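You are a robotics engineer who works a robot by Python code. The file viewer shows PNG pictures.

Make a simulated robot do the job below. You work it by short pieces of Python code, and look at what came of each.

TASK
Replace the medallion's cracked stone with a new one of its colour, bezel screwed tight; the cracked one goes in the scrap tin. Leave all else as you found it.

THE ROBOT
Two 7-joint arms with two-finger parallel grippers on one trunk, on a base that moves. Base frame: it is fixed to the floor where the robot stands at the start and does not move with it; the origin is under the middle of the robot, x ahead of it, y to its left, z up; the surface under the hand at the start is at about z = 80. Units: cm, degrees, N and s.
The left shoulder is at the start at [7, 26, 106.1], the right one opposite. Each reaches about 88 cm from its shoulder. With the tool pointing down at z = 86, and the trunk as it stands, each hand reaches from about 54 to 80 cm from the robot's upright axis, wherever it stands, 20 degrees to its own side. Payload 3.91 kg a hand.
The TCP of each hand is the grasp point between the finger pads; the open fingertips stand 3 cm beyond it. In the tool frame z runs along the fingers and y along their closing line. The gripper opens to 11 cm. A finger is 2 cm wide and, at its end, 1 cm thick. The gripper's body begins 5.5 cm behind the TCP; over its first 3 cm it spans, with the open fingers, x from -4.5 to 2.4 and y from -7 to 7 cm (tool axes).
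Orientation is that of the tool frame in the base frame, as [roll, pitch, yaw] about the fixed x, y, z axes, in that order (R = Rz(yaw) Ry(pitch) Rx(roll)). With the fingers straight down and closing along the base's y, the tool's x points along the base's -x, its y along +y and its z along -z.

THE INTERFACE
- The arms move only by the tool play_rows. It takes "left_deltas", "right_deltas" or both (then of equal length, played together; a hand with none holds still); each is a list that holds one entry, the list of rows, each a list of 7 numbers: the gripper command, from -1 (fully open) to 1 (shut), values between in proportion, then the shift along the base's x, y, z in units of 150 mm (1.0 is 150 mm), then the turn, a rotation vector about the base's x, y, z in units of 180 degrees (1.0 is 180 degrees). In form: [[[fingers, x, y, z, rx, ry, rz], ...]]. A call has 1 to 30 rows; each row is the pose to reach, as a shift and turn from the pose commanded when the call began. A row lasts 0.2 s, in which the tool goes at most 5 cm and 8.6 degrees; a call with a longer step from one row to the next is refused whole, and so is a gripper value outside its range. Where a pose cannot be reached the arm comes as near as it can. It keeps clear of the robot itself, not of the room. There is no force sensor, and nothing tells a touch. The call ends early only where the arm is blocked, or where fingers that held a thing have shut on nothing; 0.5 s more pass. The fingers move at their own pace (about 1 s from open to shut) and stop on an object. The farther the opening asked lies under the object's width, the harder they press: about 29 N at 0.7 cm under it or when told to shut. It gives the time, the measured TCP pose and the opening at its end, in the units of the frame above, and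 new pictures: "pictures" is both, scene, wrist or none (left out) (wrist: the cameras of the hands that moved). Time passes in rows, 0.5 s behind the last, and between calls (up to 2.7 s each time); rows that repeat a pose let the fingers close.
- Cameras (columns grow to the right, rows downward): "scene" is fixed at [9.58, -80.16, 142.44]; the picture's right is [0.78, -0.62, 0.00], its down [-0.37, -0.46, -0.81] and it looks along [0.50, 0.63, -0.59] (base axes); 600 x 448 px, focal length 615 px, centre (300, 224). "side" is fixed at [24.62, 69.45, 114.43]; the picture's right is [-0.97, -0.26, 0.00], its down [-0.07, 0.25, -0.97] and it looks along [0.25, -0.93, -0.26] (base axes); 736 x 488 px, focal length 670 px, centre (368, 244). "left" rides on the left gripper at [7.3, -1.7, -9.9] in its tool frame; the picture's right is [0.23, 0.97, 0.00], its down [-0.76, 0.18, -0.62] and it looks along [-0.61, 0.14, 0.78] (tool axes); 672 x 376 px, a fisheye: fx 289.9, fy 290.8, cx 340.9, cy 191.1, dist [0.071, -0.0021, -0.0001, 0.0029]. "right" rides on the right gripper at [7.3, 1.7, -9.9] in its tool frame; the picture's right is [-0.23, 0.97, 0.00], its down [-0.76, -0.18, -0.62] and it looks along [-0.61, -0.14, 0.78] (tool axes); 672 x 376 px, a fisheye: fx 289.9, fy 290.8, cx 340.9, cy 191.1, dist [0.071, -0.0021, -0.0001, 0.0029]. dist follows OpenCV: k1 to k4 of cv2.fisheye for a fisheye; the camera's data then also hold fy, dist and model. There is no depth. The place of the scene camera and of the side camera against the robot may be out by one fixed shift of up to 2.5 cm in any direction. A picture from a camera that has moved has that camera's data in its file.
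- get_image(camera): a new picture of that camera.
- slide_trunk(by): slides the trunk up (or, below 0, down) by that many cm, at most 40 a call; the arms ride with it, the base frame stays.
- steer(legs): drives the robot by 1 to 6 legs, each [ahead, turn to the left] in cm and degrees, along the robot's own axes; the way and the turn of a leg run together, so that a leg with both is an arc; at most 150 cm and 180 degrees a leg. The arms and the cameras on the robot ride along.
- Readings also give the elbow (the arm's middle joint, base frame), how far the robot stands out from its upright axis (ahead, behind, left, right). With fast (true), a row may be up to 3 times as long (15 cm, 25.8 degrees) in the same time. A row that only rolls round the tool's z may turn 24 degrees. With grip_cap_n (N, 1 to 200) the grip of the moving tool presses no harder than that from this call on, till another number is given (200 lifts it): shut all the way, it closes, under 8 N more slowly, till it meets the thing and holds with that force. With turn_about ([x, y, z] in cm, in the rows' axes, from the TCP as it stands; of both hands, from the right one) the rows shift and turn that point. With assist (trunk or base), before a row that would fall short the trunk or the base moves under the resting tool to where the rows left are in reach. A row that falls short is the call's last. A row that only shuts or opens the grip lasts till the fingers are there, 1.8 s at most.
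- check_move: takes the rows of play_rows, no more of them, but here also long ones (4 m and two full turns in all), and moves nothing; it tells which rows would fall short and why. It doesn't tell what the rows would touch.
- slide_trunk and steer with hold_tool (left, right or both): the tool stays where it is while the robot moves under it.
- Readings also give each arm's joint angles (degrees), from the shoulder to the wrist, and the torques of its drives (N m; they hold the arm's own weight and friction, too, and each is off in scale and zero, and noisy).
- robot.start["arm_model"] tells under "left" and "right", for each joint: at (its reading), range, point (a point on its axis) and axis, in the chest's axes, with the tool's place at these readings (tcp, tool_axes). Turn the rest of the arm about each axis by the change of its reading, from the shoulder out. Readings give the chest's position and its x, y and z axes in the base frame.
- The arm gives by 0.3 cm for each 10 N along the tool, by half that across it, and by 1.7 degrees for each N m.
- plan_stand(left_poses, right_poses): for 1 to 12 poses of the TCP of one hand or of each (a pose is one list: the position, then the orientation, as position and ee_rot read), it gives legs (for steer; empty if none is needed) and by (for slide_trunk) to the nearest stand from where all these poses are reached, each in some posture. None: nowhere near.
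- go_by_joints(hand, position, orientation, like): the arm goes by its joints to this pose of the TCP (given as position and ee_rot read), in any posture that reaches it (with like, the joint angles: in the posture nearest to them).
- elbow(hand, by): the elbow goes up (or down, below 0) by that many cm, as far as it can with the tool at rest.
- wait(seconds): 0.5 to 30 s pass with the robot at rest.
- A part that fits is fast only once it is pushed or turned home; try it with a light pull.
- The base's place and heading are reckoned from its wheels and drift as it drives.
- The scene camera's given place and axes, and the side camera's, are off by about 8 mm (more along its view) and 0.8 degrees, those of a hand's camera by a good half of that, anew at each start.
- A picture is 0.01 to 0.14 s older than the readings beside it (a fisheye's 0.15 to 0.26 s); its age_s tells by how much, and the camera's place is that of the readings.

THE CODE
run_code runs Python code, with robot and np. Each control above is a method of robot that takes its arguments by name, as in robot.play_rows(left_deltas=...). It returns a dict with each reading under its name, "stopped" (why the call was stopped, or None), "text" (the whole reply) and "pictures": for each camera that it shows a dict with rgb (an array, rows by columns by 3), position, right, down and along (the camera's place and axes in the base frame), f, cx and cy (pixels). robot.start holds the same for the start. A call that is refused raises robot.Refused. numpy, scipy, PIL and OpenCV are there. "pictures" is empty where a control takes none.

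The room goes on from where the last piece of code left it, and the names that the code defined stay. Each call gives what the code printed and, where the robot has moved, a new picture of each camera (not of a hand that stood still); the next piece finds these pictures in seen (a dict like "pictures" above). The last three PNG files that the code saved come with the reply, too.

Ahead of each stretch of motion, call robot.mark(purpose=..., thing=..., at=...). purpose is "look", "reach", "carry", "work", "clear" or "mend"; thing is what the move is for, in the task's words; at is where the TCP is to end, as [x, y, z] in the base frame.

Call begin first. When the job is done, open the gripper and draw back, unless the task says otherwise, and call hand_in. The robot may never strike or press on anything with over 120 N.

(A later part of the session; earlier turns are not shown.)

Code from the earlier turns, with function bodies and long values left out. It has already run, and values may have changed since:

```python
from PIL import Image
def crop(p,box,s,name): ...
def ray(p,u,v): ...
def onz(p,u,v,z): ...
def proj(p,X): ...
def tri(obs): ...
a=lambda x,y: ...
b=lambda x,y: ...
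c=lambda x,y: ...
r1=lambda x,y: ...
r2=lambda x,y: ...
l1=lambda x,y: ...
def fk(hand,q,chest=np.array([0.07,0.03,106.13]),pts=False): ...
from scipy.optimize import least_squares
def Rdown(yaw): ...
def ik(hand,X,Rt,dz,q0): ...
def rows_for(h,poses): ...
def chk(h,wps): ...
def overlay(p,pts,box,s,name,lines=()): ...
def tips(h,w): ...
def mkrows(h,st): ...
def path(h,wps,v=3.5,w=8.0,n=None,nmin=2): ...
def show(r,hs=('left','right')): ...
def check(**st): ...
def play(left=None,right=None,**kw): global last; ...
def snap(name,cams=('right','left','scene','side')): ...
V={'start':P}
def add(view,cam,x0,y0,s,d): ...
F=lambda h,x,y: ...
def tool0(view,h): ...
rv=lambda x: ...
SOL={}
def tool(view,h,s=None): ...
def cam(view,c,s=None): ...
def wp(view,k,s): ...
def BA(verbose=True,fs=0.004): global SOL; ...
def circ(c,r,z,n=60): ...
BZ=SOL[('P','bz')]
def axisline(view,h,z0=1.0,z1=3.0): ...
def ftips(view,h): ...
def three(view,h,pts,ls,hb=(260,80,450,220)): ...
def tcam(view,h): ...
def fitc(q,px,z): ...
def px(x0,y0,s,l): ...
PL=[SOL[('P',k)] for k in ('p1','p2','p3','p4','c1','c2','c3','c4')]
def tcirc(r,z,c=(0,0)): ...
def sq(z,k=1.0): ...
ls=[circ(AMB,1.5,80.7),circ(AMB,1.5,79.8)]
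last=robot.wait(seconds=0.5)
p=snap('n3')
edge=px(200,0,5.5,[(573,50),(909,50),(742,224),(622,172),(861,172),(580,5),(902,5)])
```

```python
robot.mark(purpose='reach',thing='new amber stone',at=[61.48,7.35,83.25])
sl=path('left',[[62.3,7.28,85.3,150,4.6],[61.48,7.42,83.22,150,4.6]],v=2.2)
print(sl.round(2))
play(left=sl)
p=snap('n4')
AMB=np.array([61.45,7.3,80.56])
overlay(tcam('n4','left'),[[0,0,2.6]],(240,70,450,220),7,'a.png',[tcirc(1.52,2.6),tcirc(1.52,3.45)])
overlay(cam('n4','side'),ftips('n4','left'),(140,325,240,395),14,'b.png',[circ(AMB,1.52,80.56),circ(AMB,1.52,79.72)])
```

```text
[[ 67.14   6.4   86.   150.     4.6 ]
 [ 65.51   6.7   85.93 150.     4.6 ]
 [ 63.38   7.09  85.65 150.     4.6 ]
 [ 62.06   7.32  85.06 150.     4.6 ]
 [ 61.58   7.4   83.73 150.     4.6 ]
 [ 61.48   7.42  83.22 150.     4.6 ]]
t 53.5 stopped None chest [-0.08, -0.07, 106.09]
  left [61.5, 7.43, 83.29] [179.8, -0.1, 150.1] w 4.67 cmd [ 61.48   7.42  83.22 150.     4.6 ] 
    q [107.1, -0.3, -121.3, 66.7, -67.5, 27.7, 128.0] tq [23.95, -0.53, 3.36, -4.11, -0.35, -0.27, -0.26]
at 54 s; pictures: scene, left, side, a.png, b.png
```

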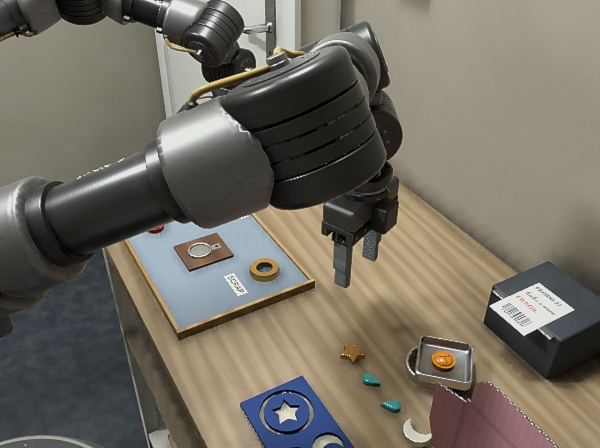

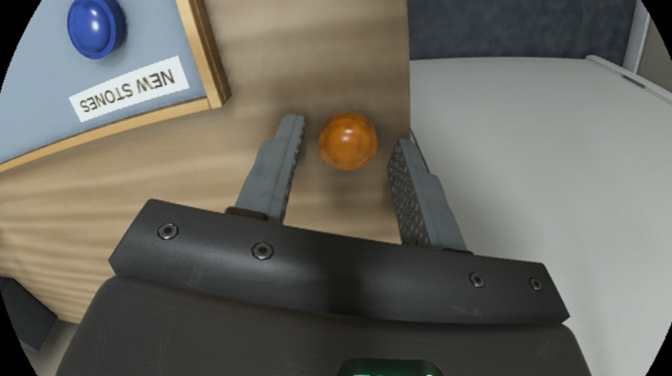

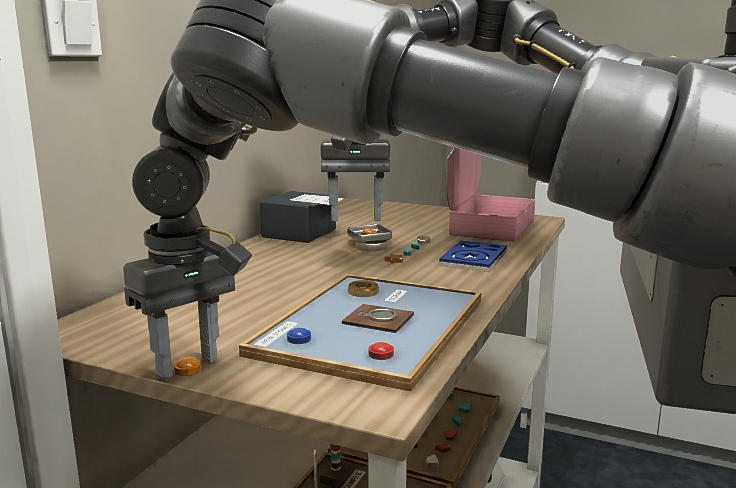

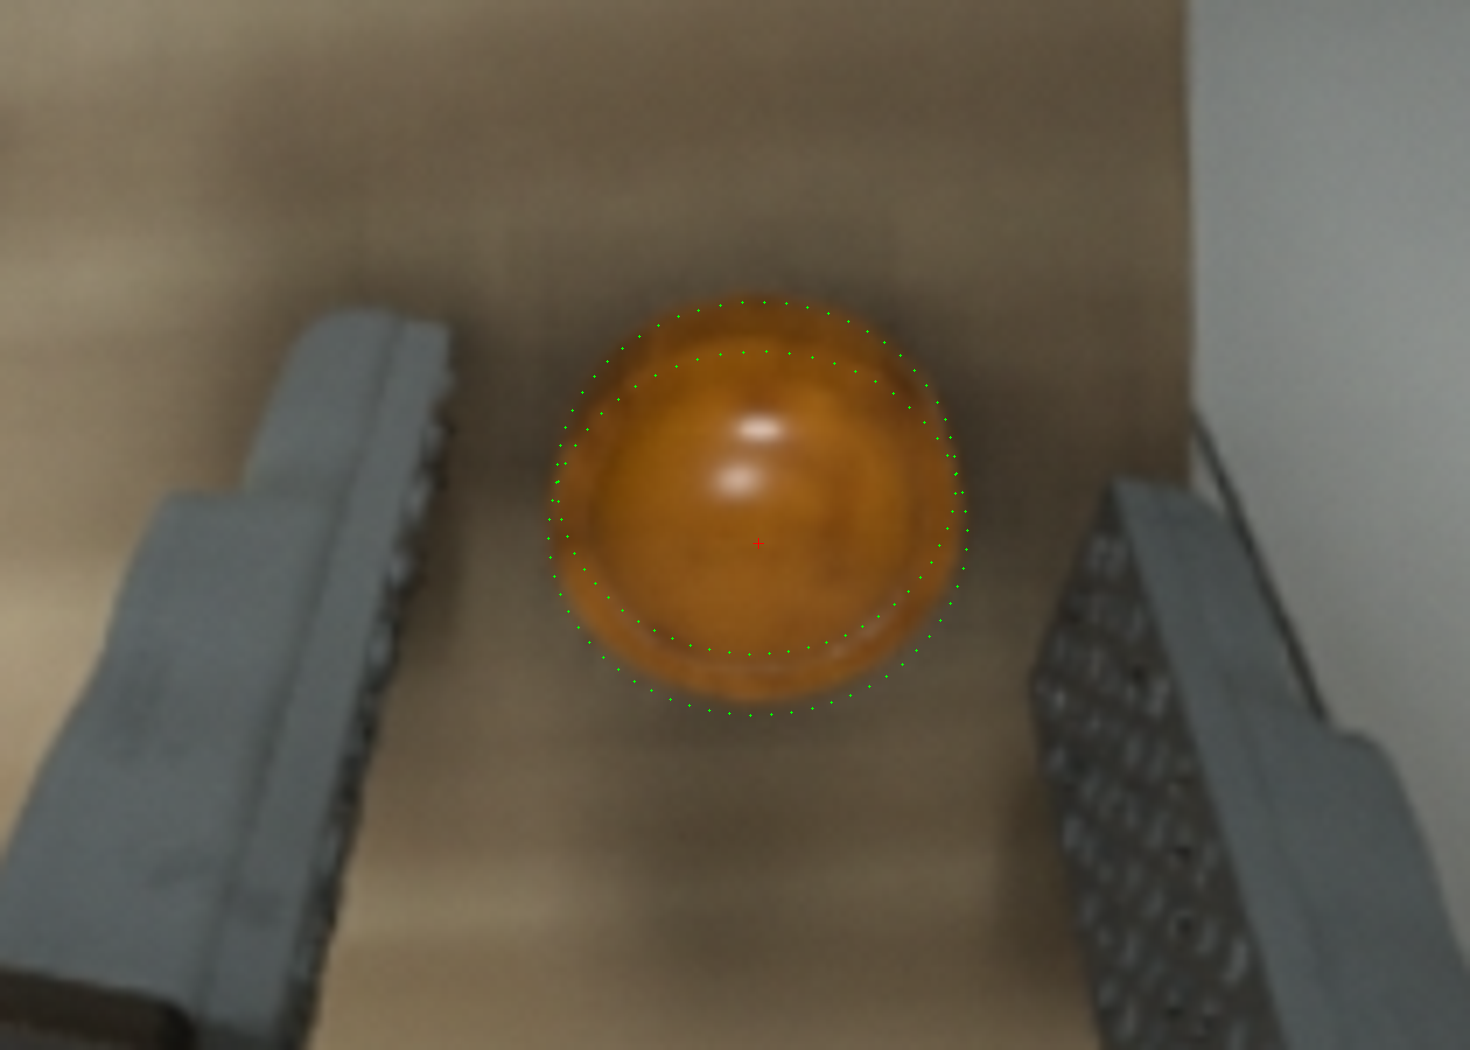

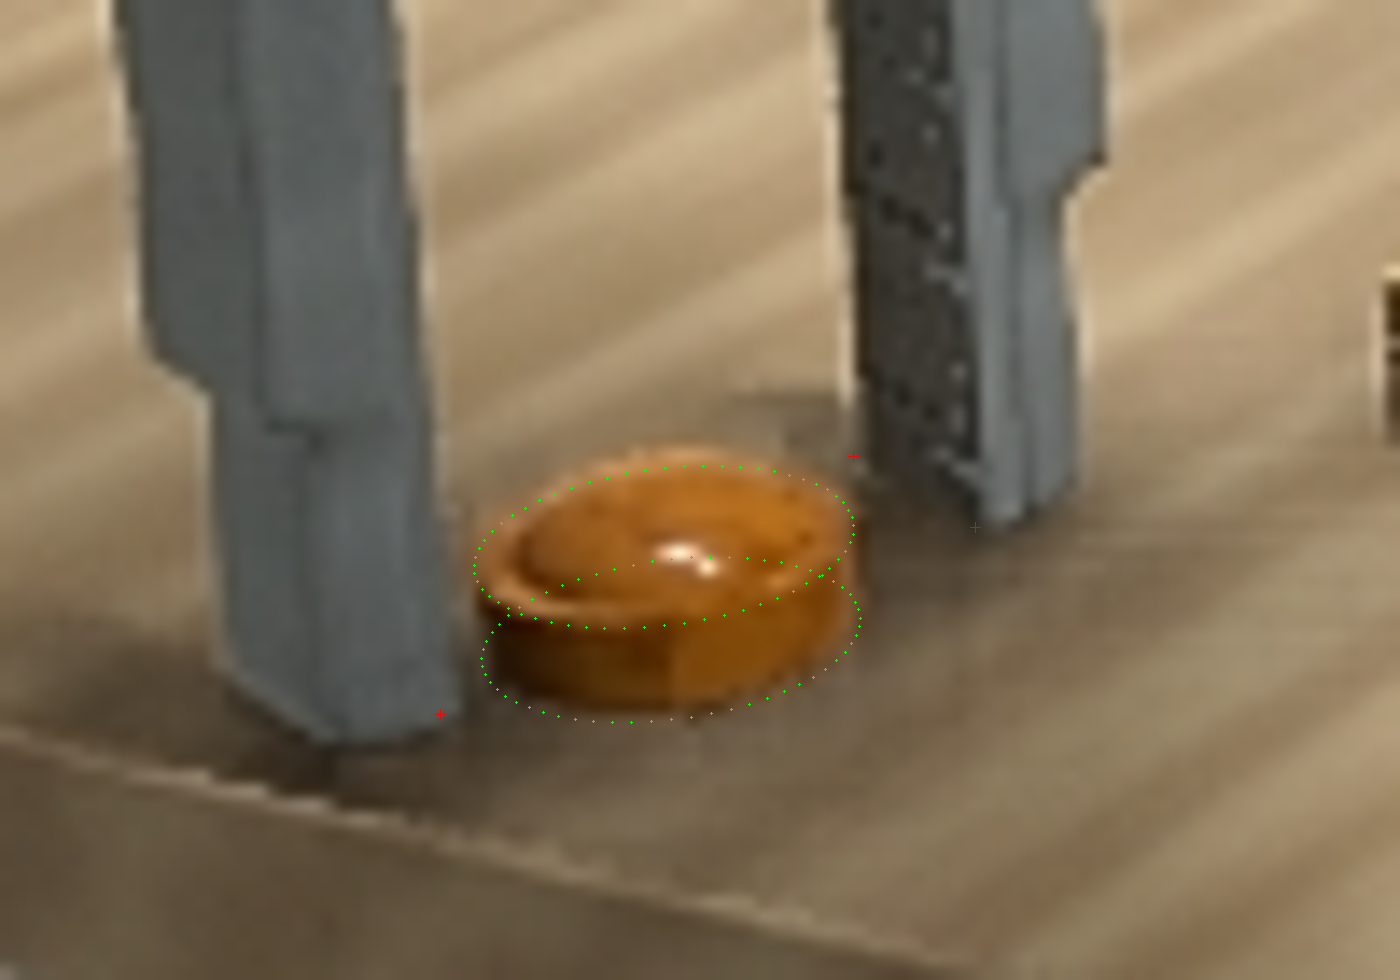

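```python
g=[61.48,7.42,83.15,150,0]
play(left=[g,g],grip_cap_n=14)
p=snap('n5')
print(last['left_width'])
if 2.7<last['left_width']<3.2:
    robot.mark(purpose='carry',thing='new amber stone',at=[42.66,-10.55,85.15])
    sl=path('left',[[61.2,7.15,85.8,149.5,0],[57,3.1,88.6,140,0],[46,-7.4,88.4,117,0],[42.66,-10.5,86.3,110,0]],v=3.2)
    print(sl.round(1));check(left=sl)
    play(left=sl)
    p=snap('m1')
    ls=[circ(BZ,1.58,82.0),circ(BZ,1.85,82.0)]
    three('m1','left',ftips('m1','left')+PL,ls,hb=(240,40,450,220))
```

```text
t 54.9 stopped None chest [-0.1, -0.08, 106.09]
  left [61.48, 7.42, 83.24] [179.8, -0.1, 150.1] w 2.9 cmd [ 61.48   7.42  83.15 150.     0.  ] 
    q [107.0, -0.4, -121.3, 66.6, -67.5, 27.6, 128.0] tq [23.43, 1.26, 4.22, -4.49, -0.32, -0.31, -0.29]
2.9
[[ 61.5   7.4  83.7 150.    0. ]
 [ 61.3   7.3  85.1 149.7   0. ]
 [ 60.8   6.7  86.6 148.5   0. ]
 [ 58.9   4.9  88.1 144.3   0. ]
 [ 56.9   3.   88.6 139.7   0. ]
 [ 55.    1.2  88.6 135.7   0. ]
 [ 53.   -0.7  88.6 131.6   0. ]
 [ 51.1  -2.6  88.5 127.5   0. ]
 [ 49.1  -4.5  88.5 123.4   0. ]
 [ 47.2  -6.3  88.4 119.4   0. ]
 [ 45.3  -8.   88.2 115.6   0. ]
 [ 43.8  -9.4  87.3 112.4   0. ]
 [ 43.  -10.2  86.5 110.6   0. ]
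 [ 42.7 -10.5  86.3 110.    0. ]]
every row is in reach
t 58.1 stopped None chest [-0.1, -0.07, 106.06]
  left [42.74, -10.42, 86.45] [-179.9, 0.0, 110.1] w 2.9 cmd [ 42.66 -10.5   86.3  110.     0.  ] 
    q [114.9, -16.3, -107.7, 90.0, -64.9, 23.9, 127.9] tq [18.51, 5.23, 4.69, -2.6, -0.36, -0.4, -0.19]
at 58 s; pictures: scene, left, side, a.png, b.png, c.png
```

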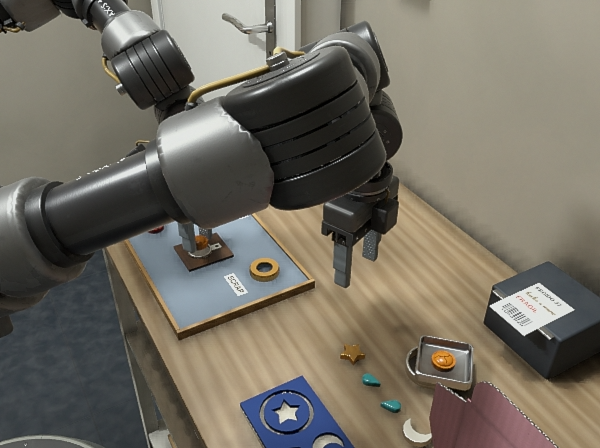

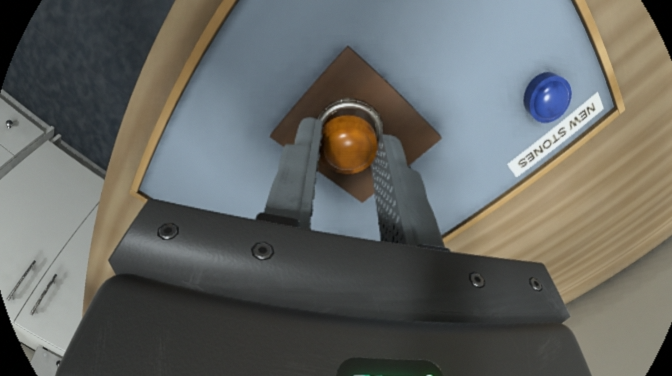

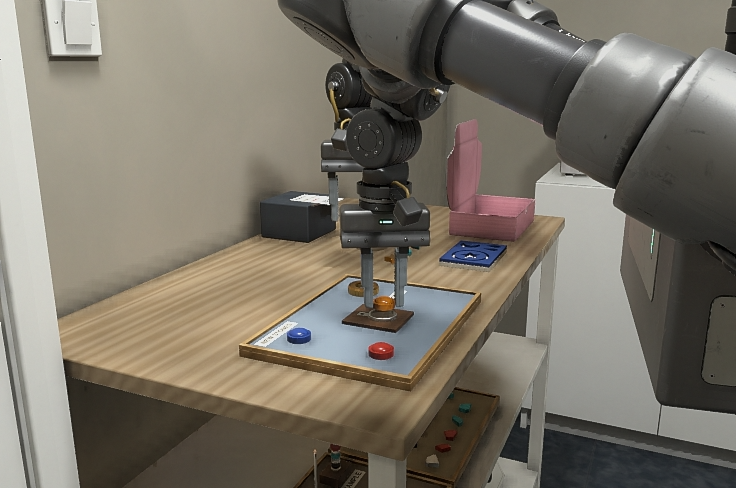

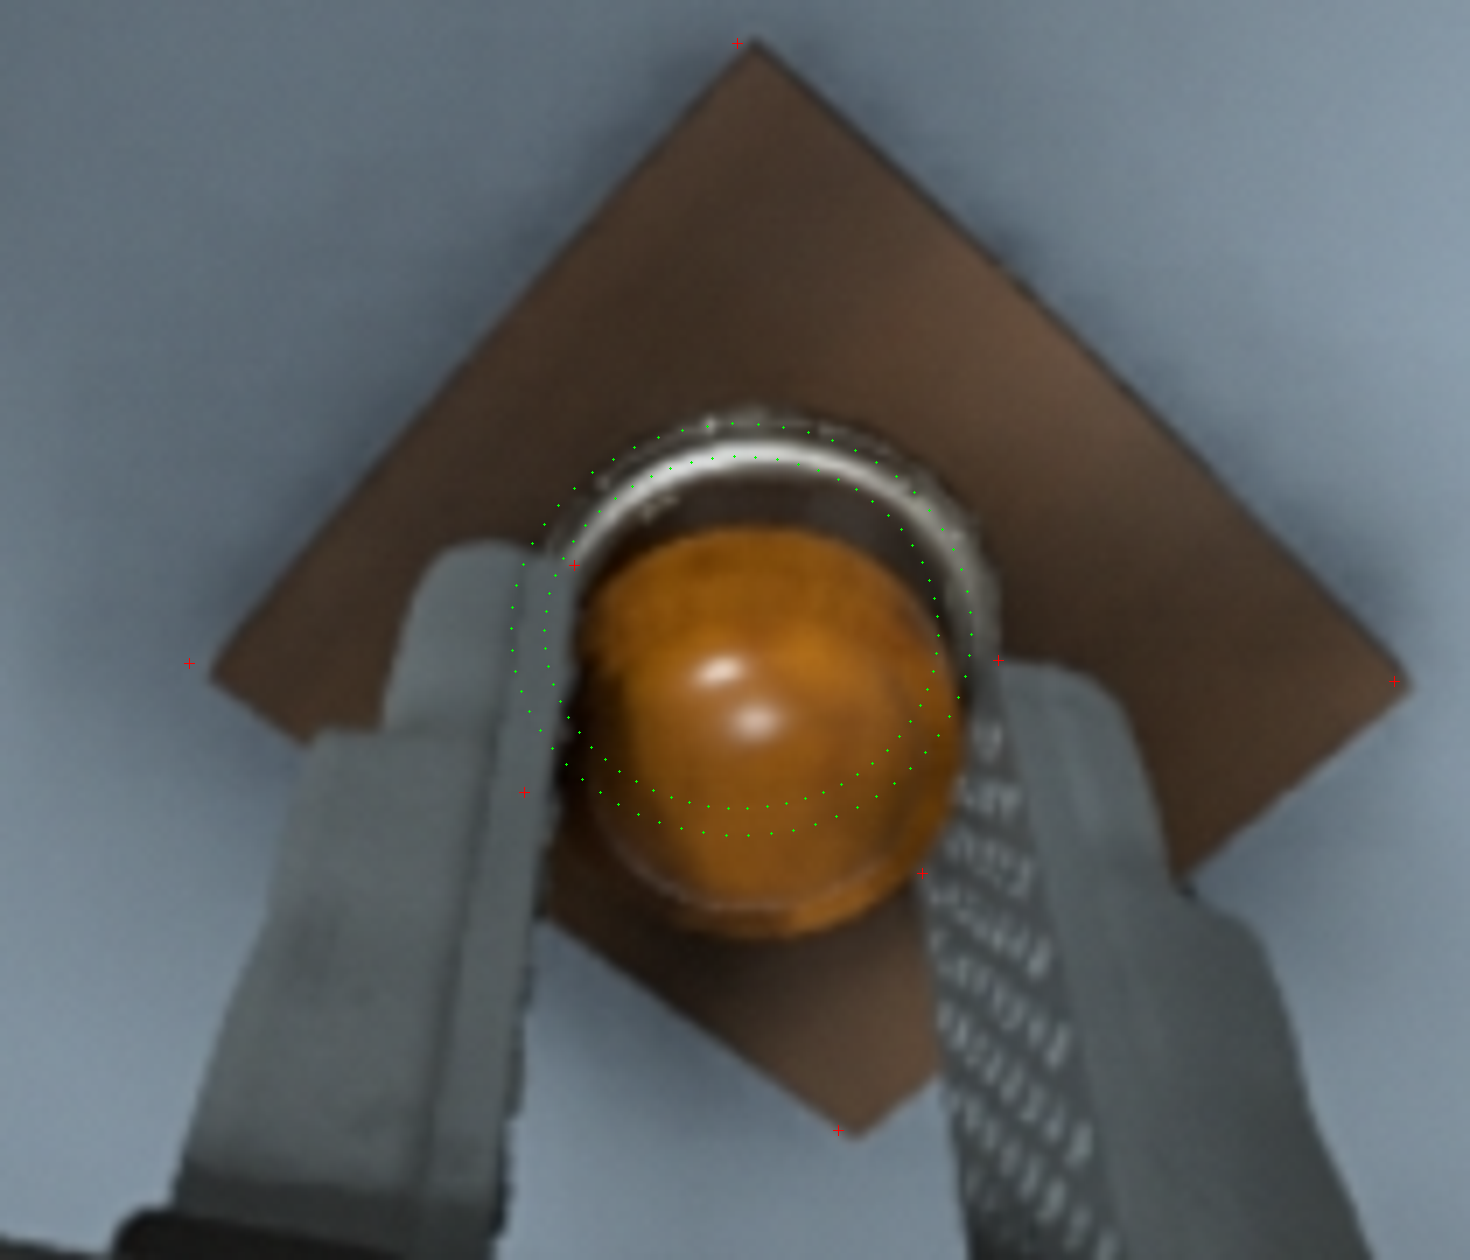

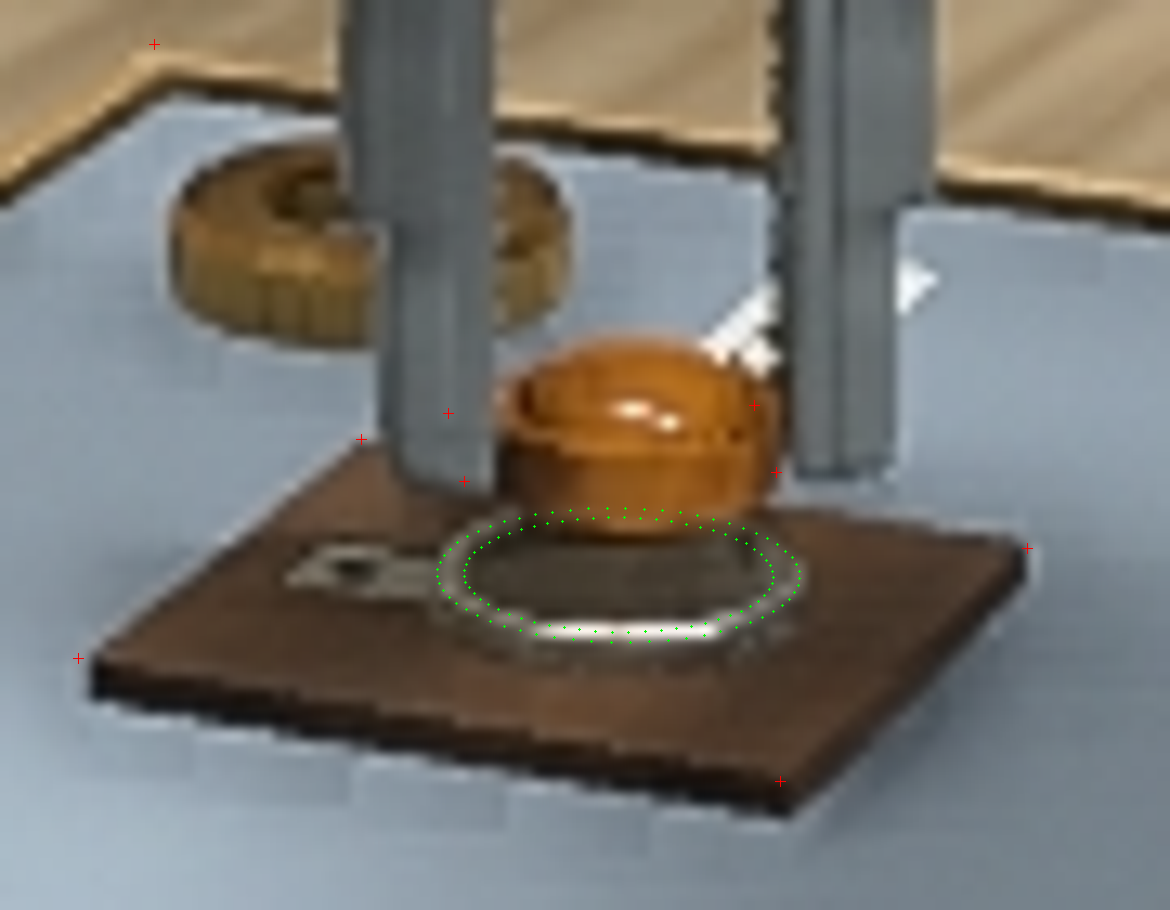

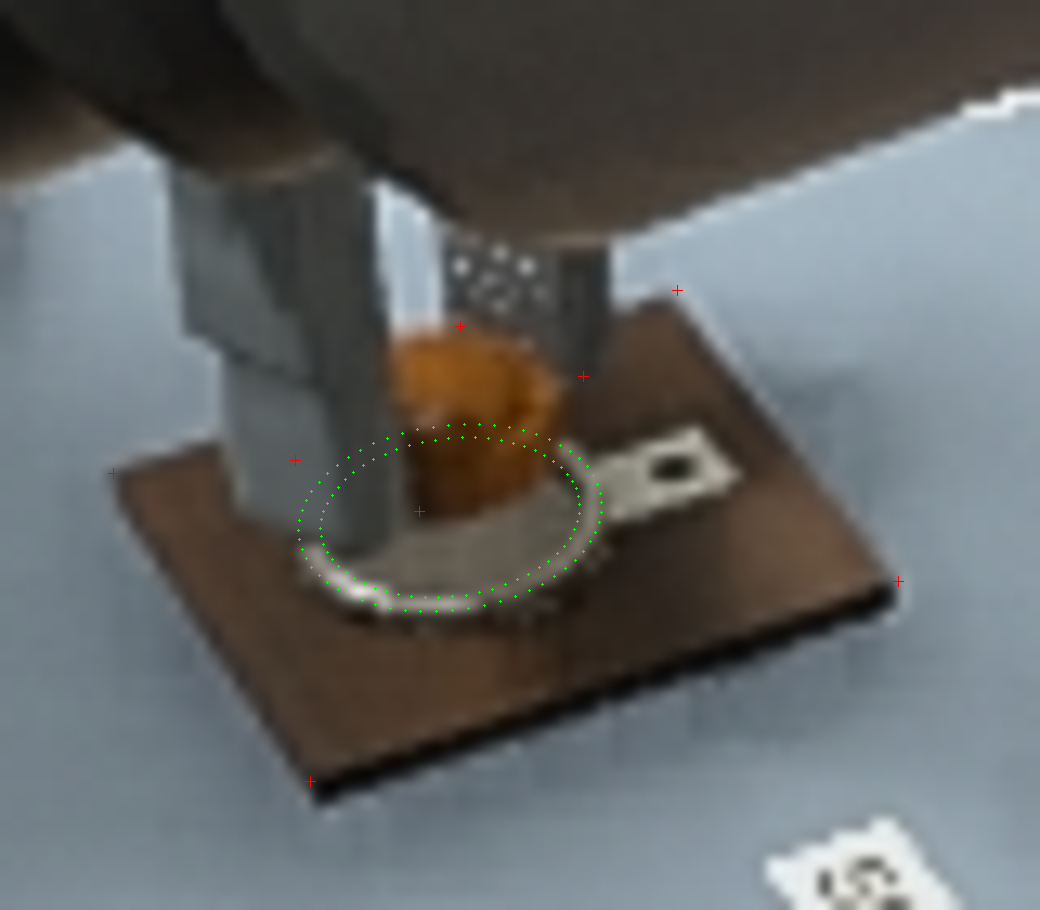

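```python
def platefit(view,h,pix):
    q=tcam(view,h);t,Rm,_=tool(view,h);Pw=np.array([SOL[('P',k)] for k in pix]);uv=np.array(list(pix.values()))
    def tf(x,X): return ((np.atleast_2d(X)-BZ)@rv([0,0,x[3]]).T+BZ+x[:3]-t)@Rm
    r=least_squares(lambda x:(proj(q,tf(x,Pw))-uv).ravel(),np.zeros(4))
    return r.x.round(3),r.fun.round(2),tf(r.x,[BZ[0],BZ[1],82.0])[0].round(3)
q=tcam('m1','left')
print(platefit('m1','left',dict(zip(['p1','p2','p3','p4'],px(240,40,7,[(755,42),(1415,685),(857,1140),(206,678)])))))
def fitr(q,pix,z,r):
    X=np.array([onz(q,u,v,z) for u,v in pix])[:,:2]
    s=least_squares(lambda c_:np.linalg.norm(X-c_,axis=1)-r,[0.,0.]);return s.x.round(3),s.fun.round(2)
for z in (4.3,4.4,4.5): print('rim',z,fitr(q,px(240,40,7,[(755,455),(680,467),(618,505),(580,552),(840,464),(905,500),(955,560),(975,620)]),z,1.7))
for z in (2.55,2.65): print('top',z,fitr(q,px(240,40,7,[(762,938),(963,740),(900,880),(840,922),(945,822),(690,925)]),z,1.5))
for z in (3.35,3.45): print('bot',z,fitr(q,px(240,40,7,[(755,525),(620,585),(890,575),(680,543),(830,537),(935,635)]),z,1.5))
print(tool('m1','left')[1])
```

```text
(array([0.118, 0.092, 0.154, 0.427]), array([-0.19,  0.53,  0.31,  0.07,  0.31, -0.08, -0.35, -0.58]), array([-0.01 ,  0.049,  4.296]))
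rim 4.3 (array([-0.043,  0.085]), array([-0.01,  0.02,  0.  , -0.02,  0.01, -0.  , -0.01, -0.  ]))
rim 4.4 (array([-0.077,  0.099]), array([-0.02,  0.01,  0.01, -0.01,  0.01, -0.  , -0.  ,  0.  ]))
rim 4.5 (array([-0.112,  0.113]), array([-0.02,  0.01,  0.01, -0.  ,  0.  , -0.  , -0.  ,  0.01]))
top 2.55 (array([-0.087,  0.001]), array([ 0.02,  0.02, -0.02,  0.02, -0.01, -0.02]))
top 2.65 (array([-0.152,  0.028]), array([ 0.02,  0.02, -0.03,  0.02, -0.02, -0.01]))
bot 3.35 (array([-0.062,  0.019]), array([ 0.03, -0.04, -0.01, -0.  ,  0.03, -0.03]))
bot 3.45 (array([-0.102,  0.033]), array([ 0.03, -0.04, -0.01, -0.  ,  0.02, -0.03]))
[[-0.34365969  0.93909282 -0.00163903]
 [ 0.93909425  0.34365917 -0.0005998 ]
 [ 0.         -0.00174533 -0.99999848]]
at 58 s; pictures: none, as the robot has not moved
```

```python
play(left=[[42.72,-10.43,z,110,0] for z in (86.05,85.7,85.52)])
p=snap('m2')
three('m2','left',[],[],hb=(240,40,450,220))
overlay(tcam('m2','left'),[],(240,40,450,220),7,'a.png',[tcirc(1.7,3.52,(-.08,.02))])
```

```text
t 59.0 stopped None chest [-0.1, -0.09, 106.06]
  left [42.76, -10.57, 85.66] [-180.0, 0.0, 110.1] w 2.9 cmd [ 42.72 -10.43  85.52 110.     0.  ] 
    q [114.0, -16.5, -108.2, 89.7, -64.6, 23.1, 127.8] tq [17.94, 4.08, 4.18, -3.2, -0.36, -0.43, -0.19]
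at 59 s; pictures: scene, left, side, b.png, c.png, a.png
```

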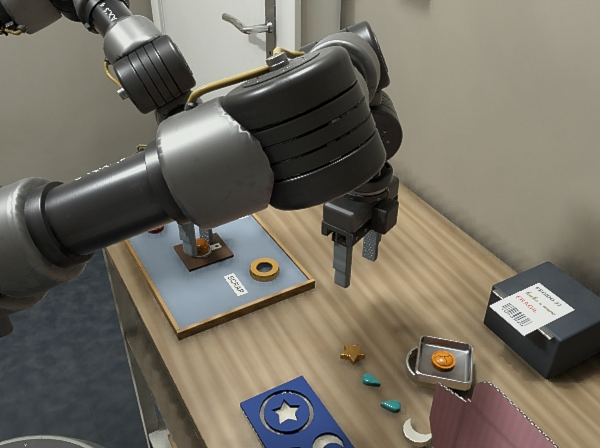

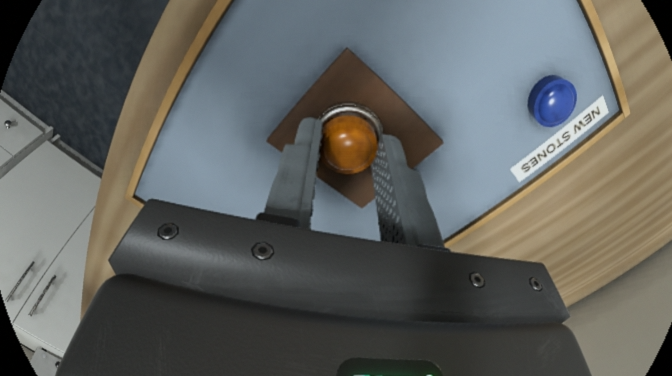

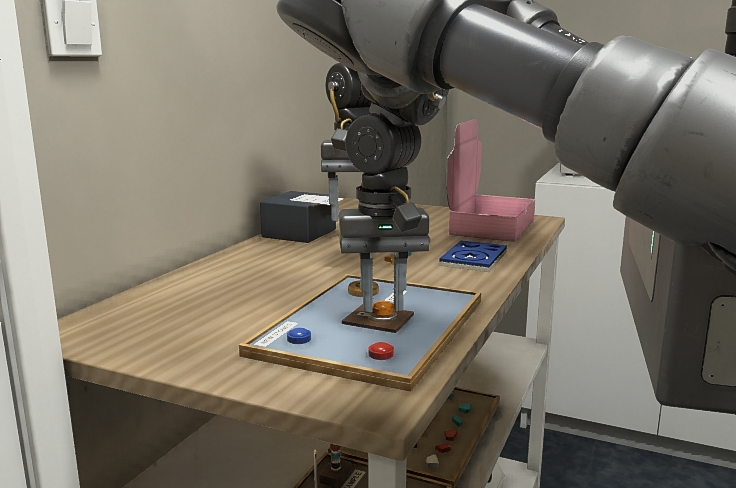

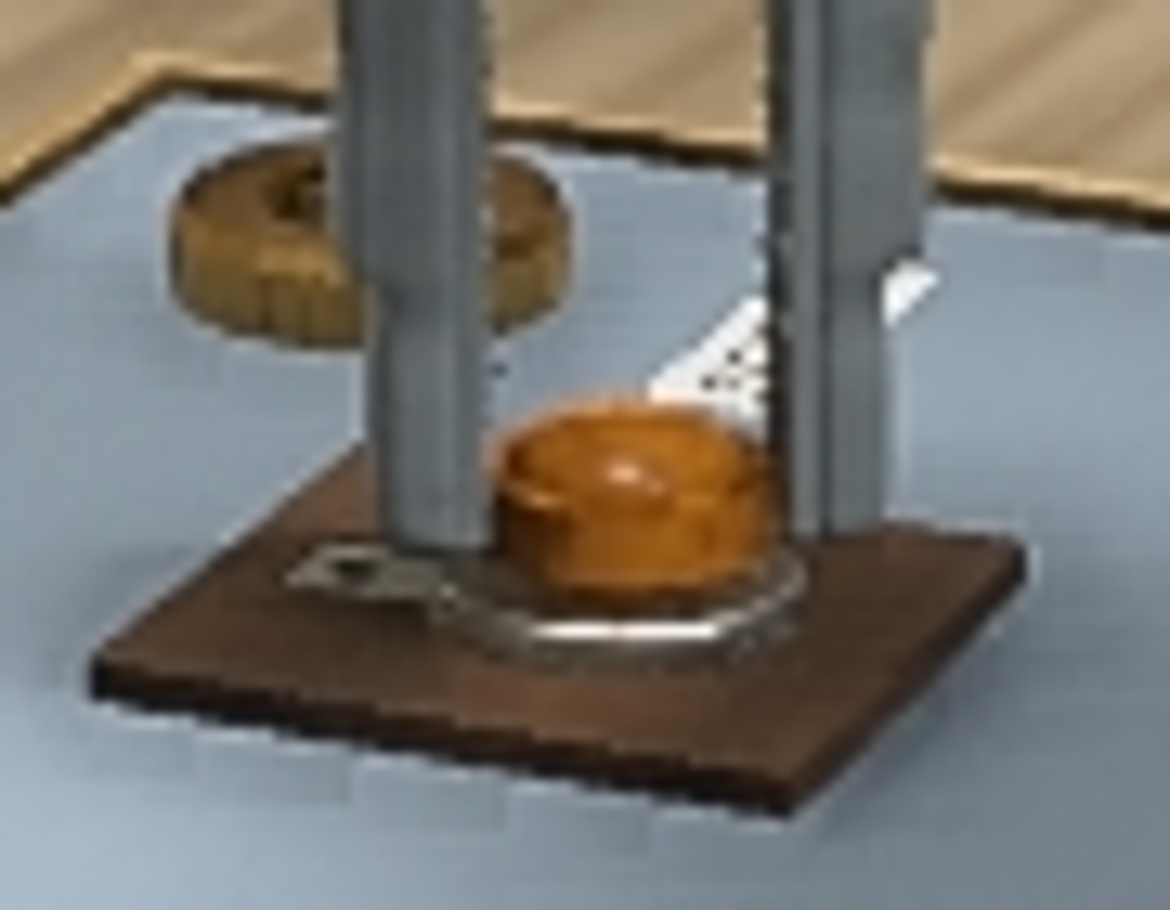

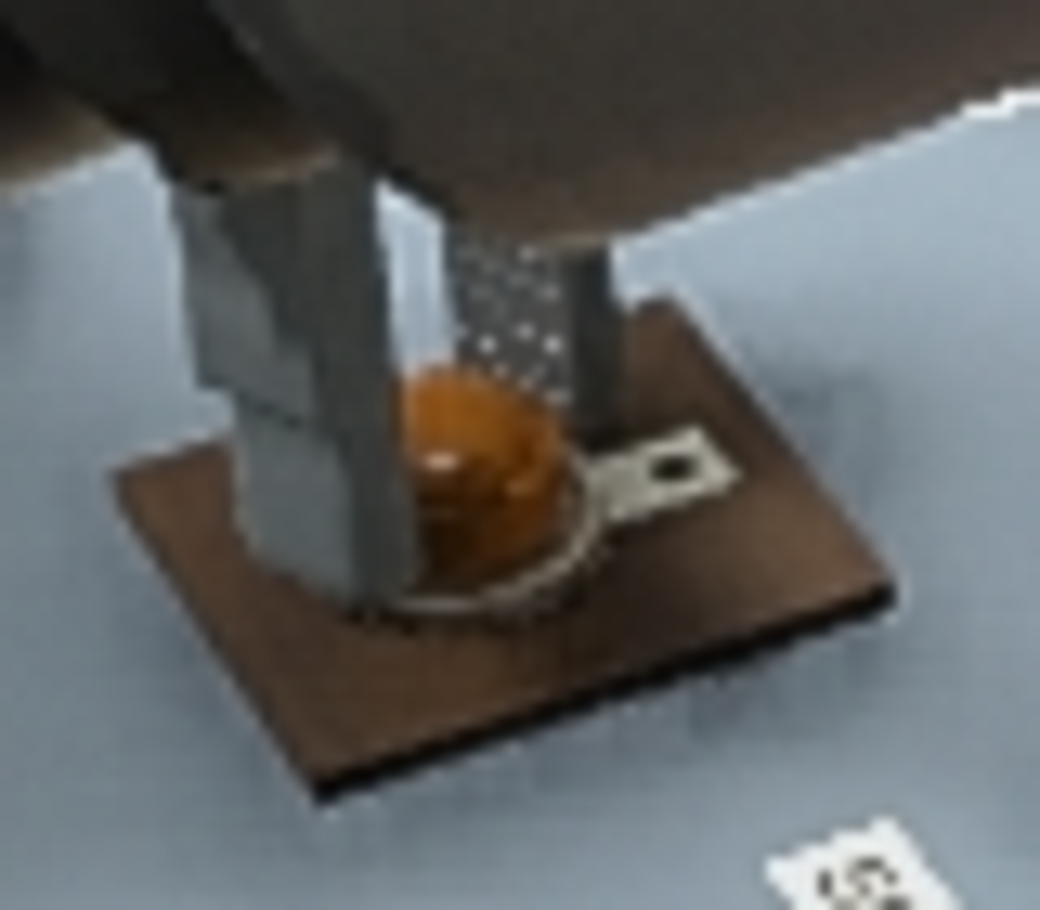

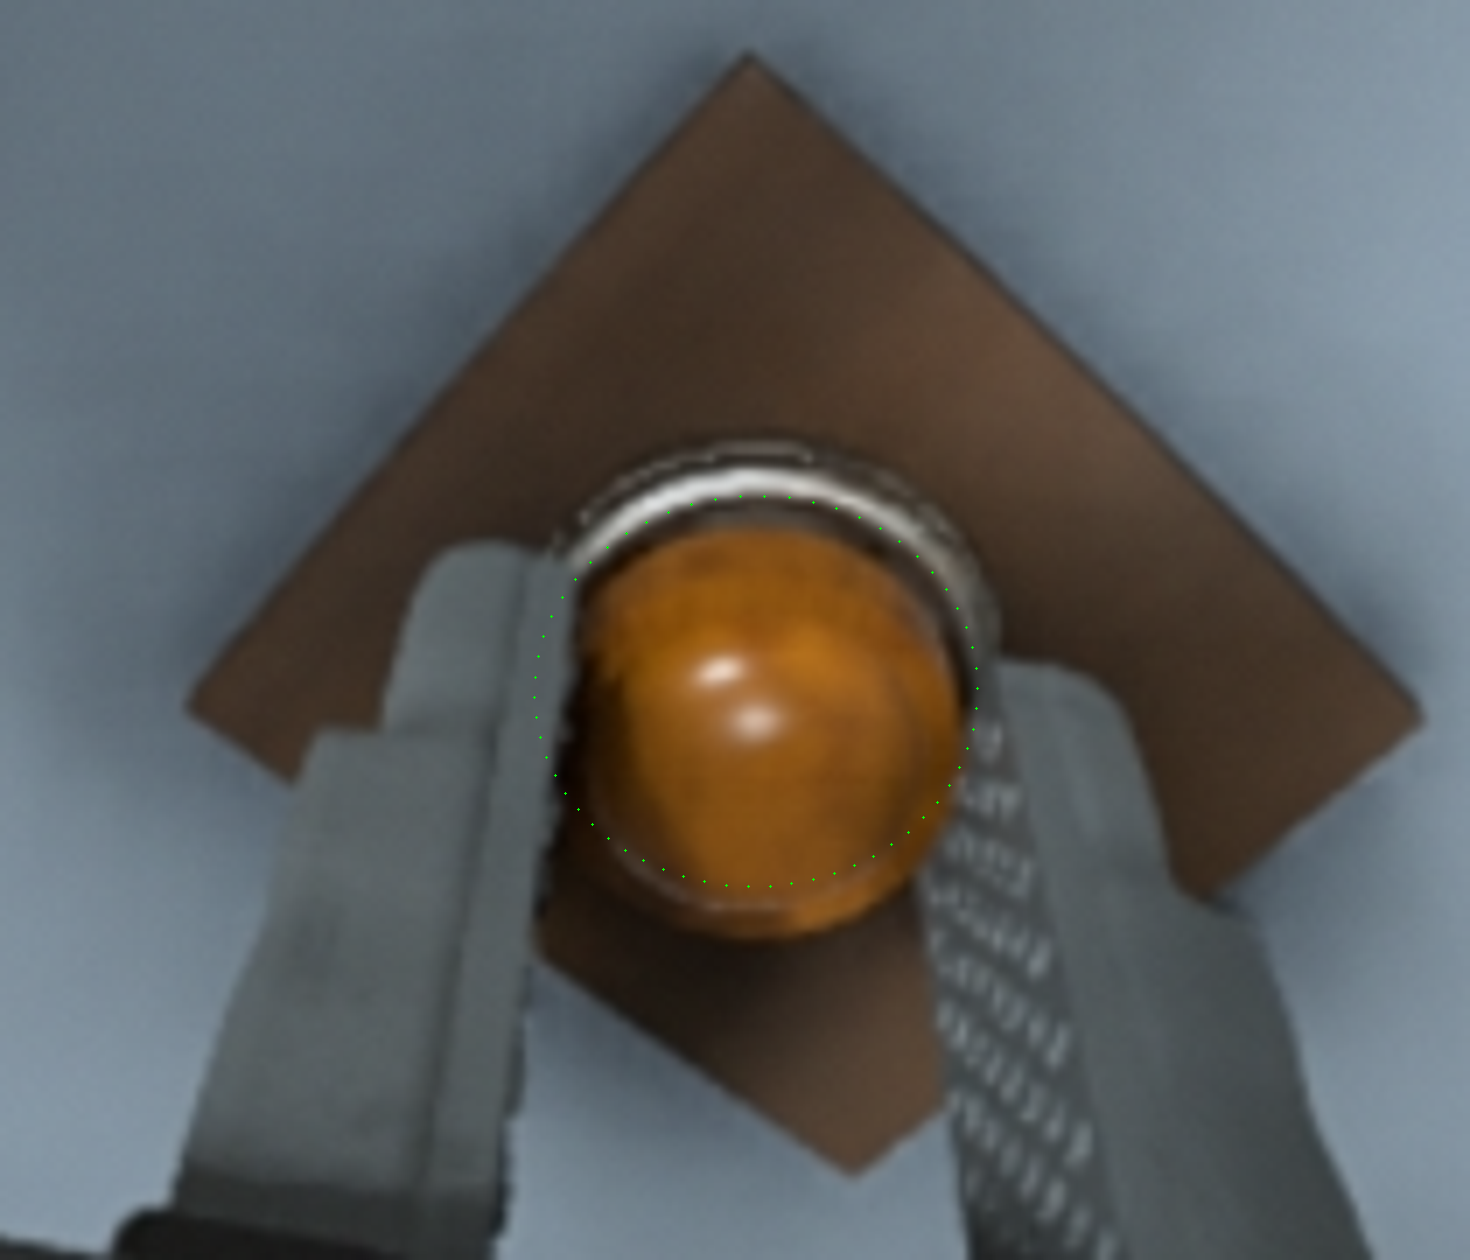

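```python
q=tcam('m2','left')
pf=platefit('m2','left',dict(zip(['p1','p2','p3','p4'],px(240,40,7,[(749,55),(1426,719),(853,1179),(183,706)]))));print(pf)
for z in (3.5,3.6,3.7): print('rim',z,fitr(q,px(240,40,7,[(760,480),(690,490),(625,520),(580,565),(835,490),(900,520),(950,575),(975,640)]),z,1.7))
# stone centre from side camera's highlight-free outline, against the old stone's seat
Dq=cam('m2','side');Sq=cam('m2','scene')
for dx,dy,z in [(0,0,83.0),(-.08,-.1,83.05)]:
    cc=BZ+[dx-.02,dy-.03,0]
overlay(Dq,[],(355,292,410,330),24,'b.png',[circ(cc,1.5,83.05),circ(cc,1.5,82.22),circ(BZ+[-.02,-.03,0],1.7,82.0)])
overlay(Sq,[],(178,230,222,265),26,'c.png',[circ(cc,1.5,83.05),circ(cc,1.5,82.22),circ(BZ+[-.02,-.03,0],1.7,82.0)])
```

```text
(array([ 0.083, -0.074, -0.062,  0.188]), array([-0.05,  0.51,  0.38, -0.08,  0.06, -0.19, -0.37, -0.32]), array([-0.007, -0.015,  3.722]))
rim 3.5 (array([0.056, 0.009]), array([-0.  , -0.  ,  0.  , -0.02,  0.01,  0.02, -0.  , -0.03]))
rim 3.6 (array([0.02 , 0.023]), array([-0.  , -0.  ,  0.  , -0.01,  0.  ,  0.02, -0.  , -0.02]))
rim 3.7 (array([-0.017,  0.037]), array([-0.01, -0.  ,  0.01, -0.01,  0.  ,  0.02, -0.  , -0.01]))
at 59 s; pictures: b.png, c.png
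```

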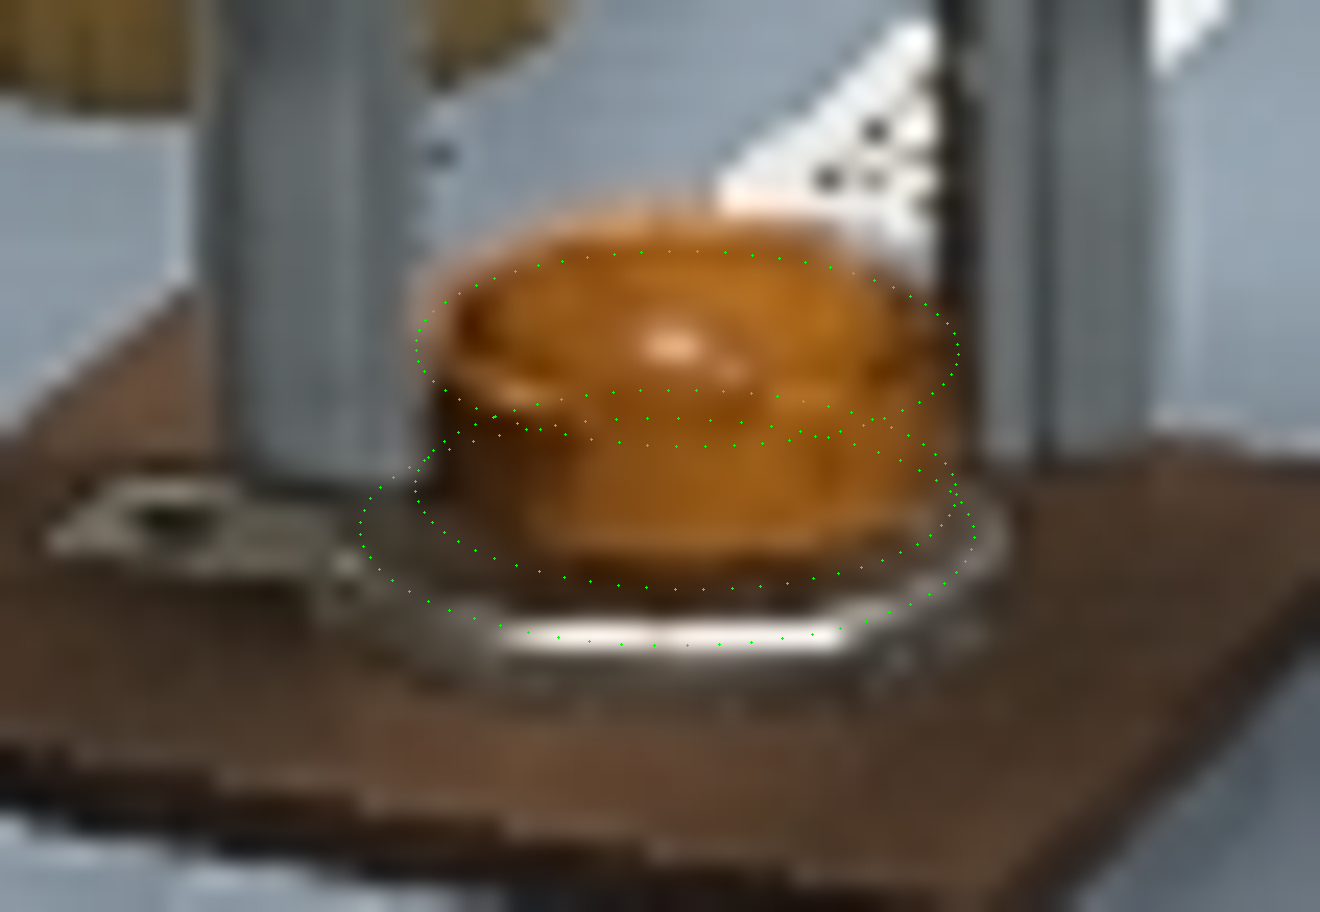

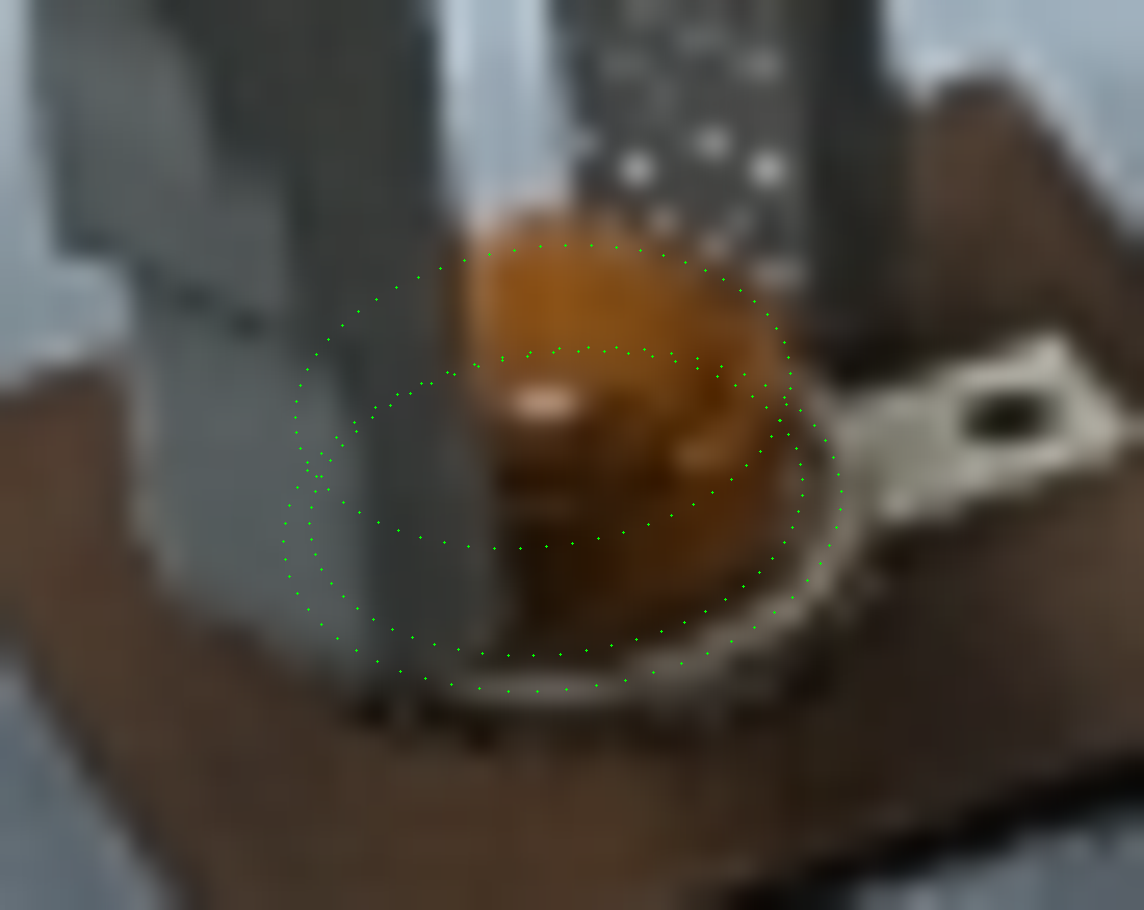

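```python
play(left=[[42.745,-10.36,z,110,0] for z in (85.35,85.1,84.92)])
p=snap('m3')
three('m3','left',[],[],hb=(240,40,450,220))
CUP=BZ+[-.02,-.03,0]
lz=[circ(CUP,1.5,82.55),circ(CUP,1.7,82.0)]
overlay(cam('m3','side'),[],(355,292,410,330),24,'b.png',lz)
overlay(cam('m3','scene'),[],(178,230,222,265),26,'c.png',lz)
overlay(tcam('m3','left'),[],(240,40,450,220),7,'a.png',[tcirc(1.7,3.12,(-.08,.02))])
```

```text
t 59.8 stopped None chest [-0.1, -0.1, 106.07]
  left [42.73, -10.39, 85.15] [-180.0, 0.1, 110.1] w 2.9 cmd [ 42.74 -10.36  84.92 110.     0.  ] 
    q [113.5, -16.3, -108.4, 90.0, -64.5, 22.3, 128.0] tq [16.54, 3.83, 4.27, -1.7, -0.47, -0.02, -0.27]
at 60 s; pictures: scene, left, side, b.png, c.png, a.png
```

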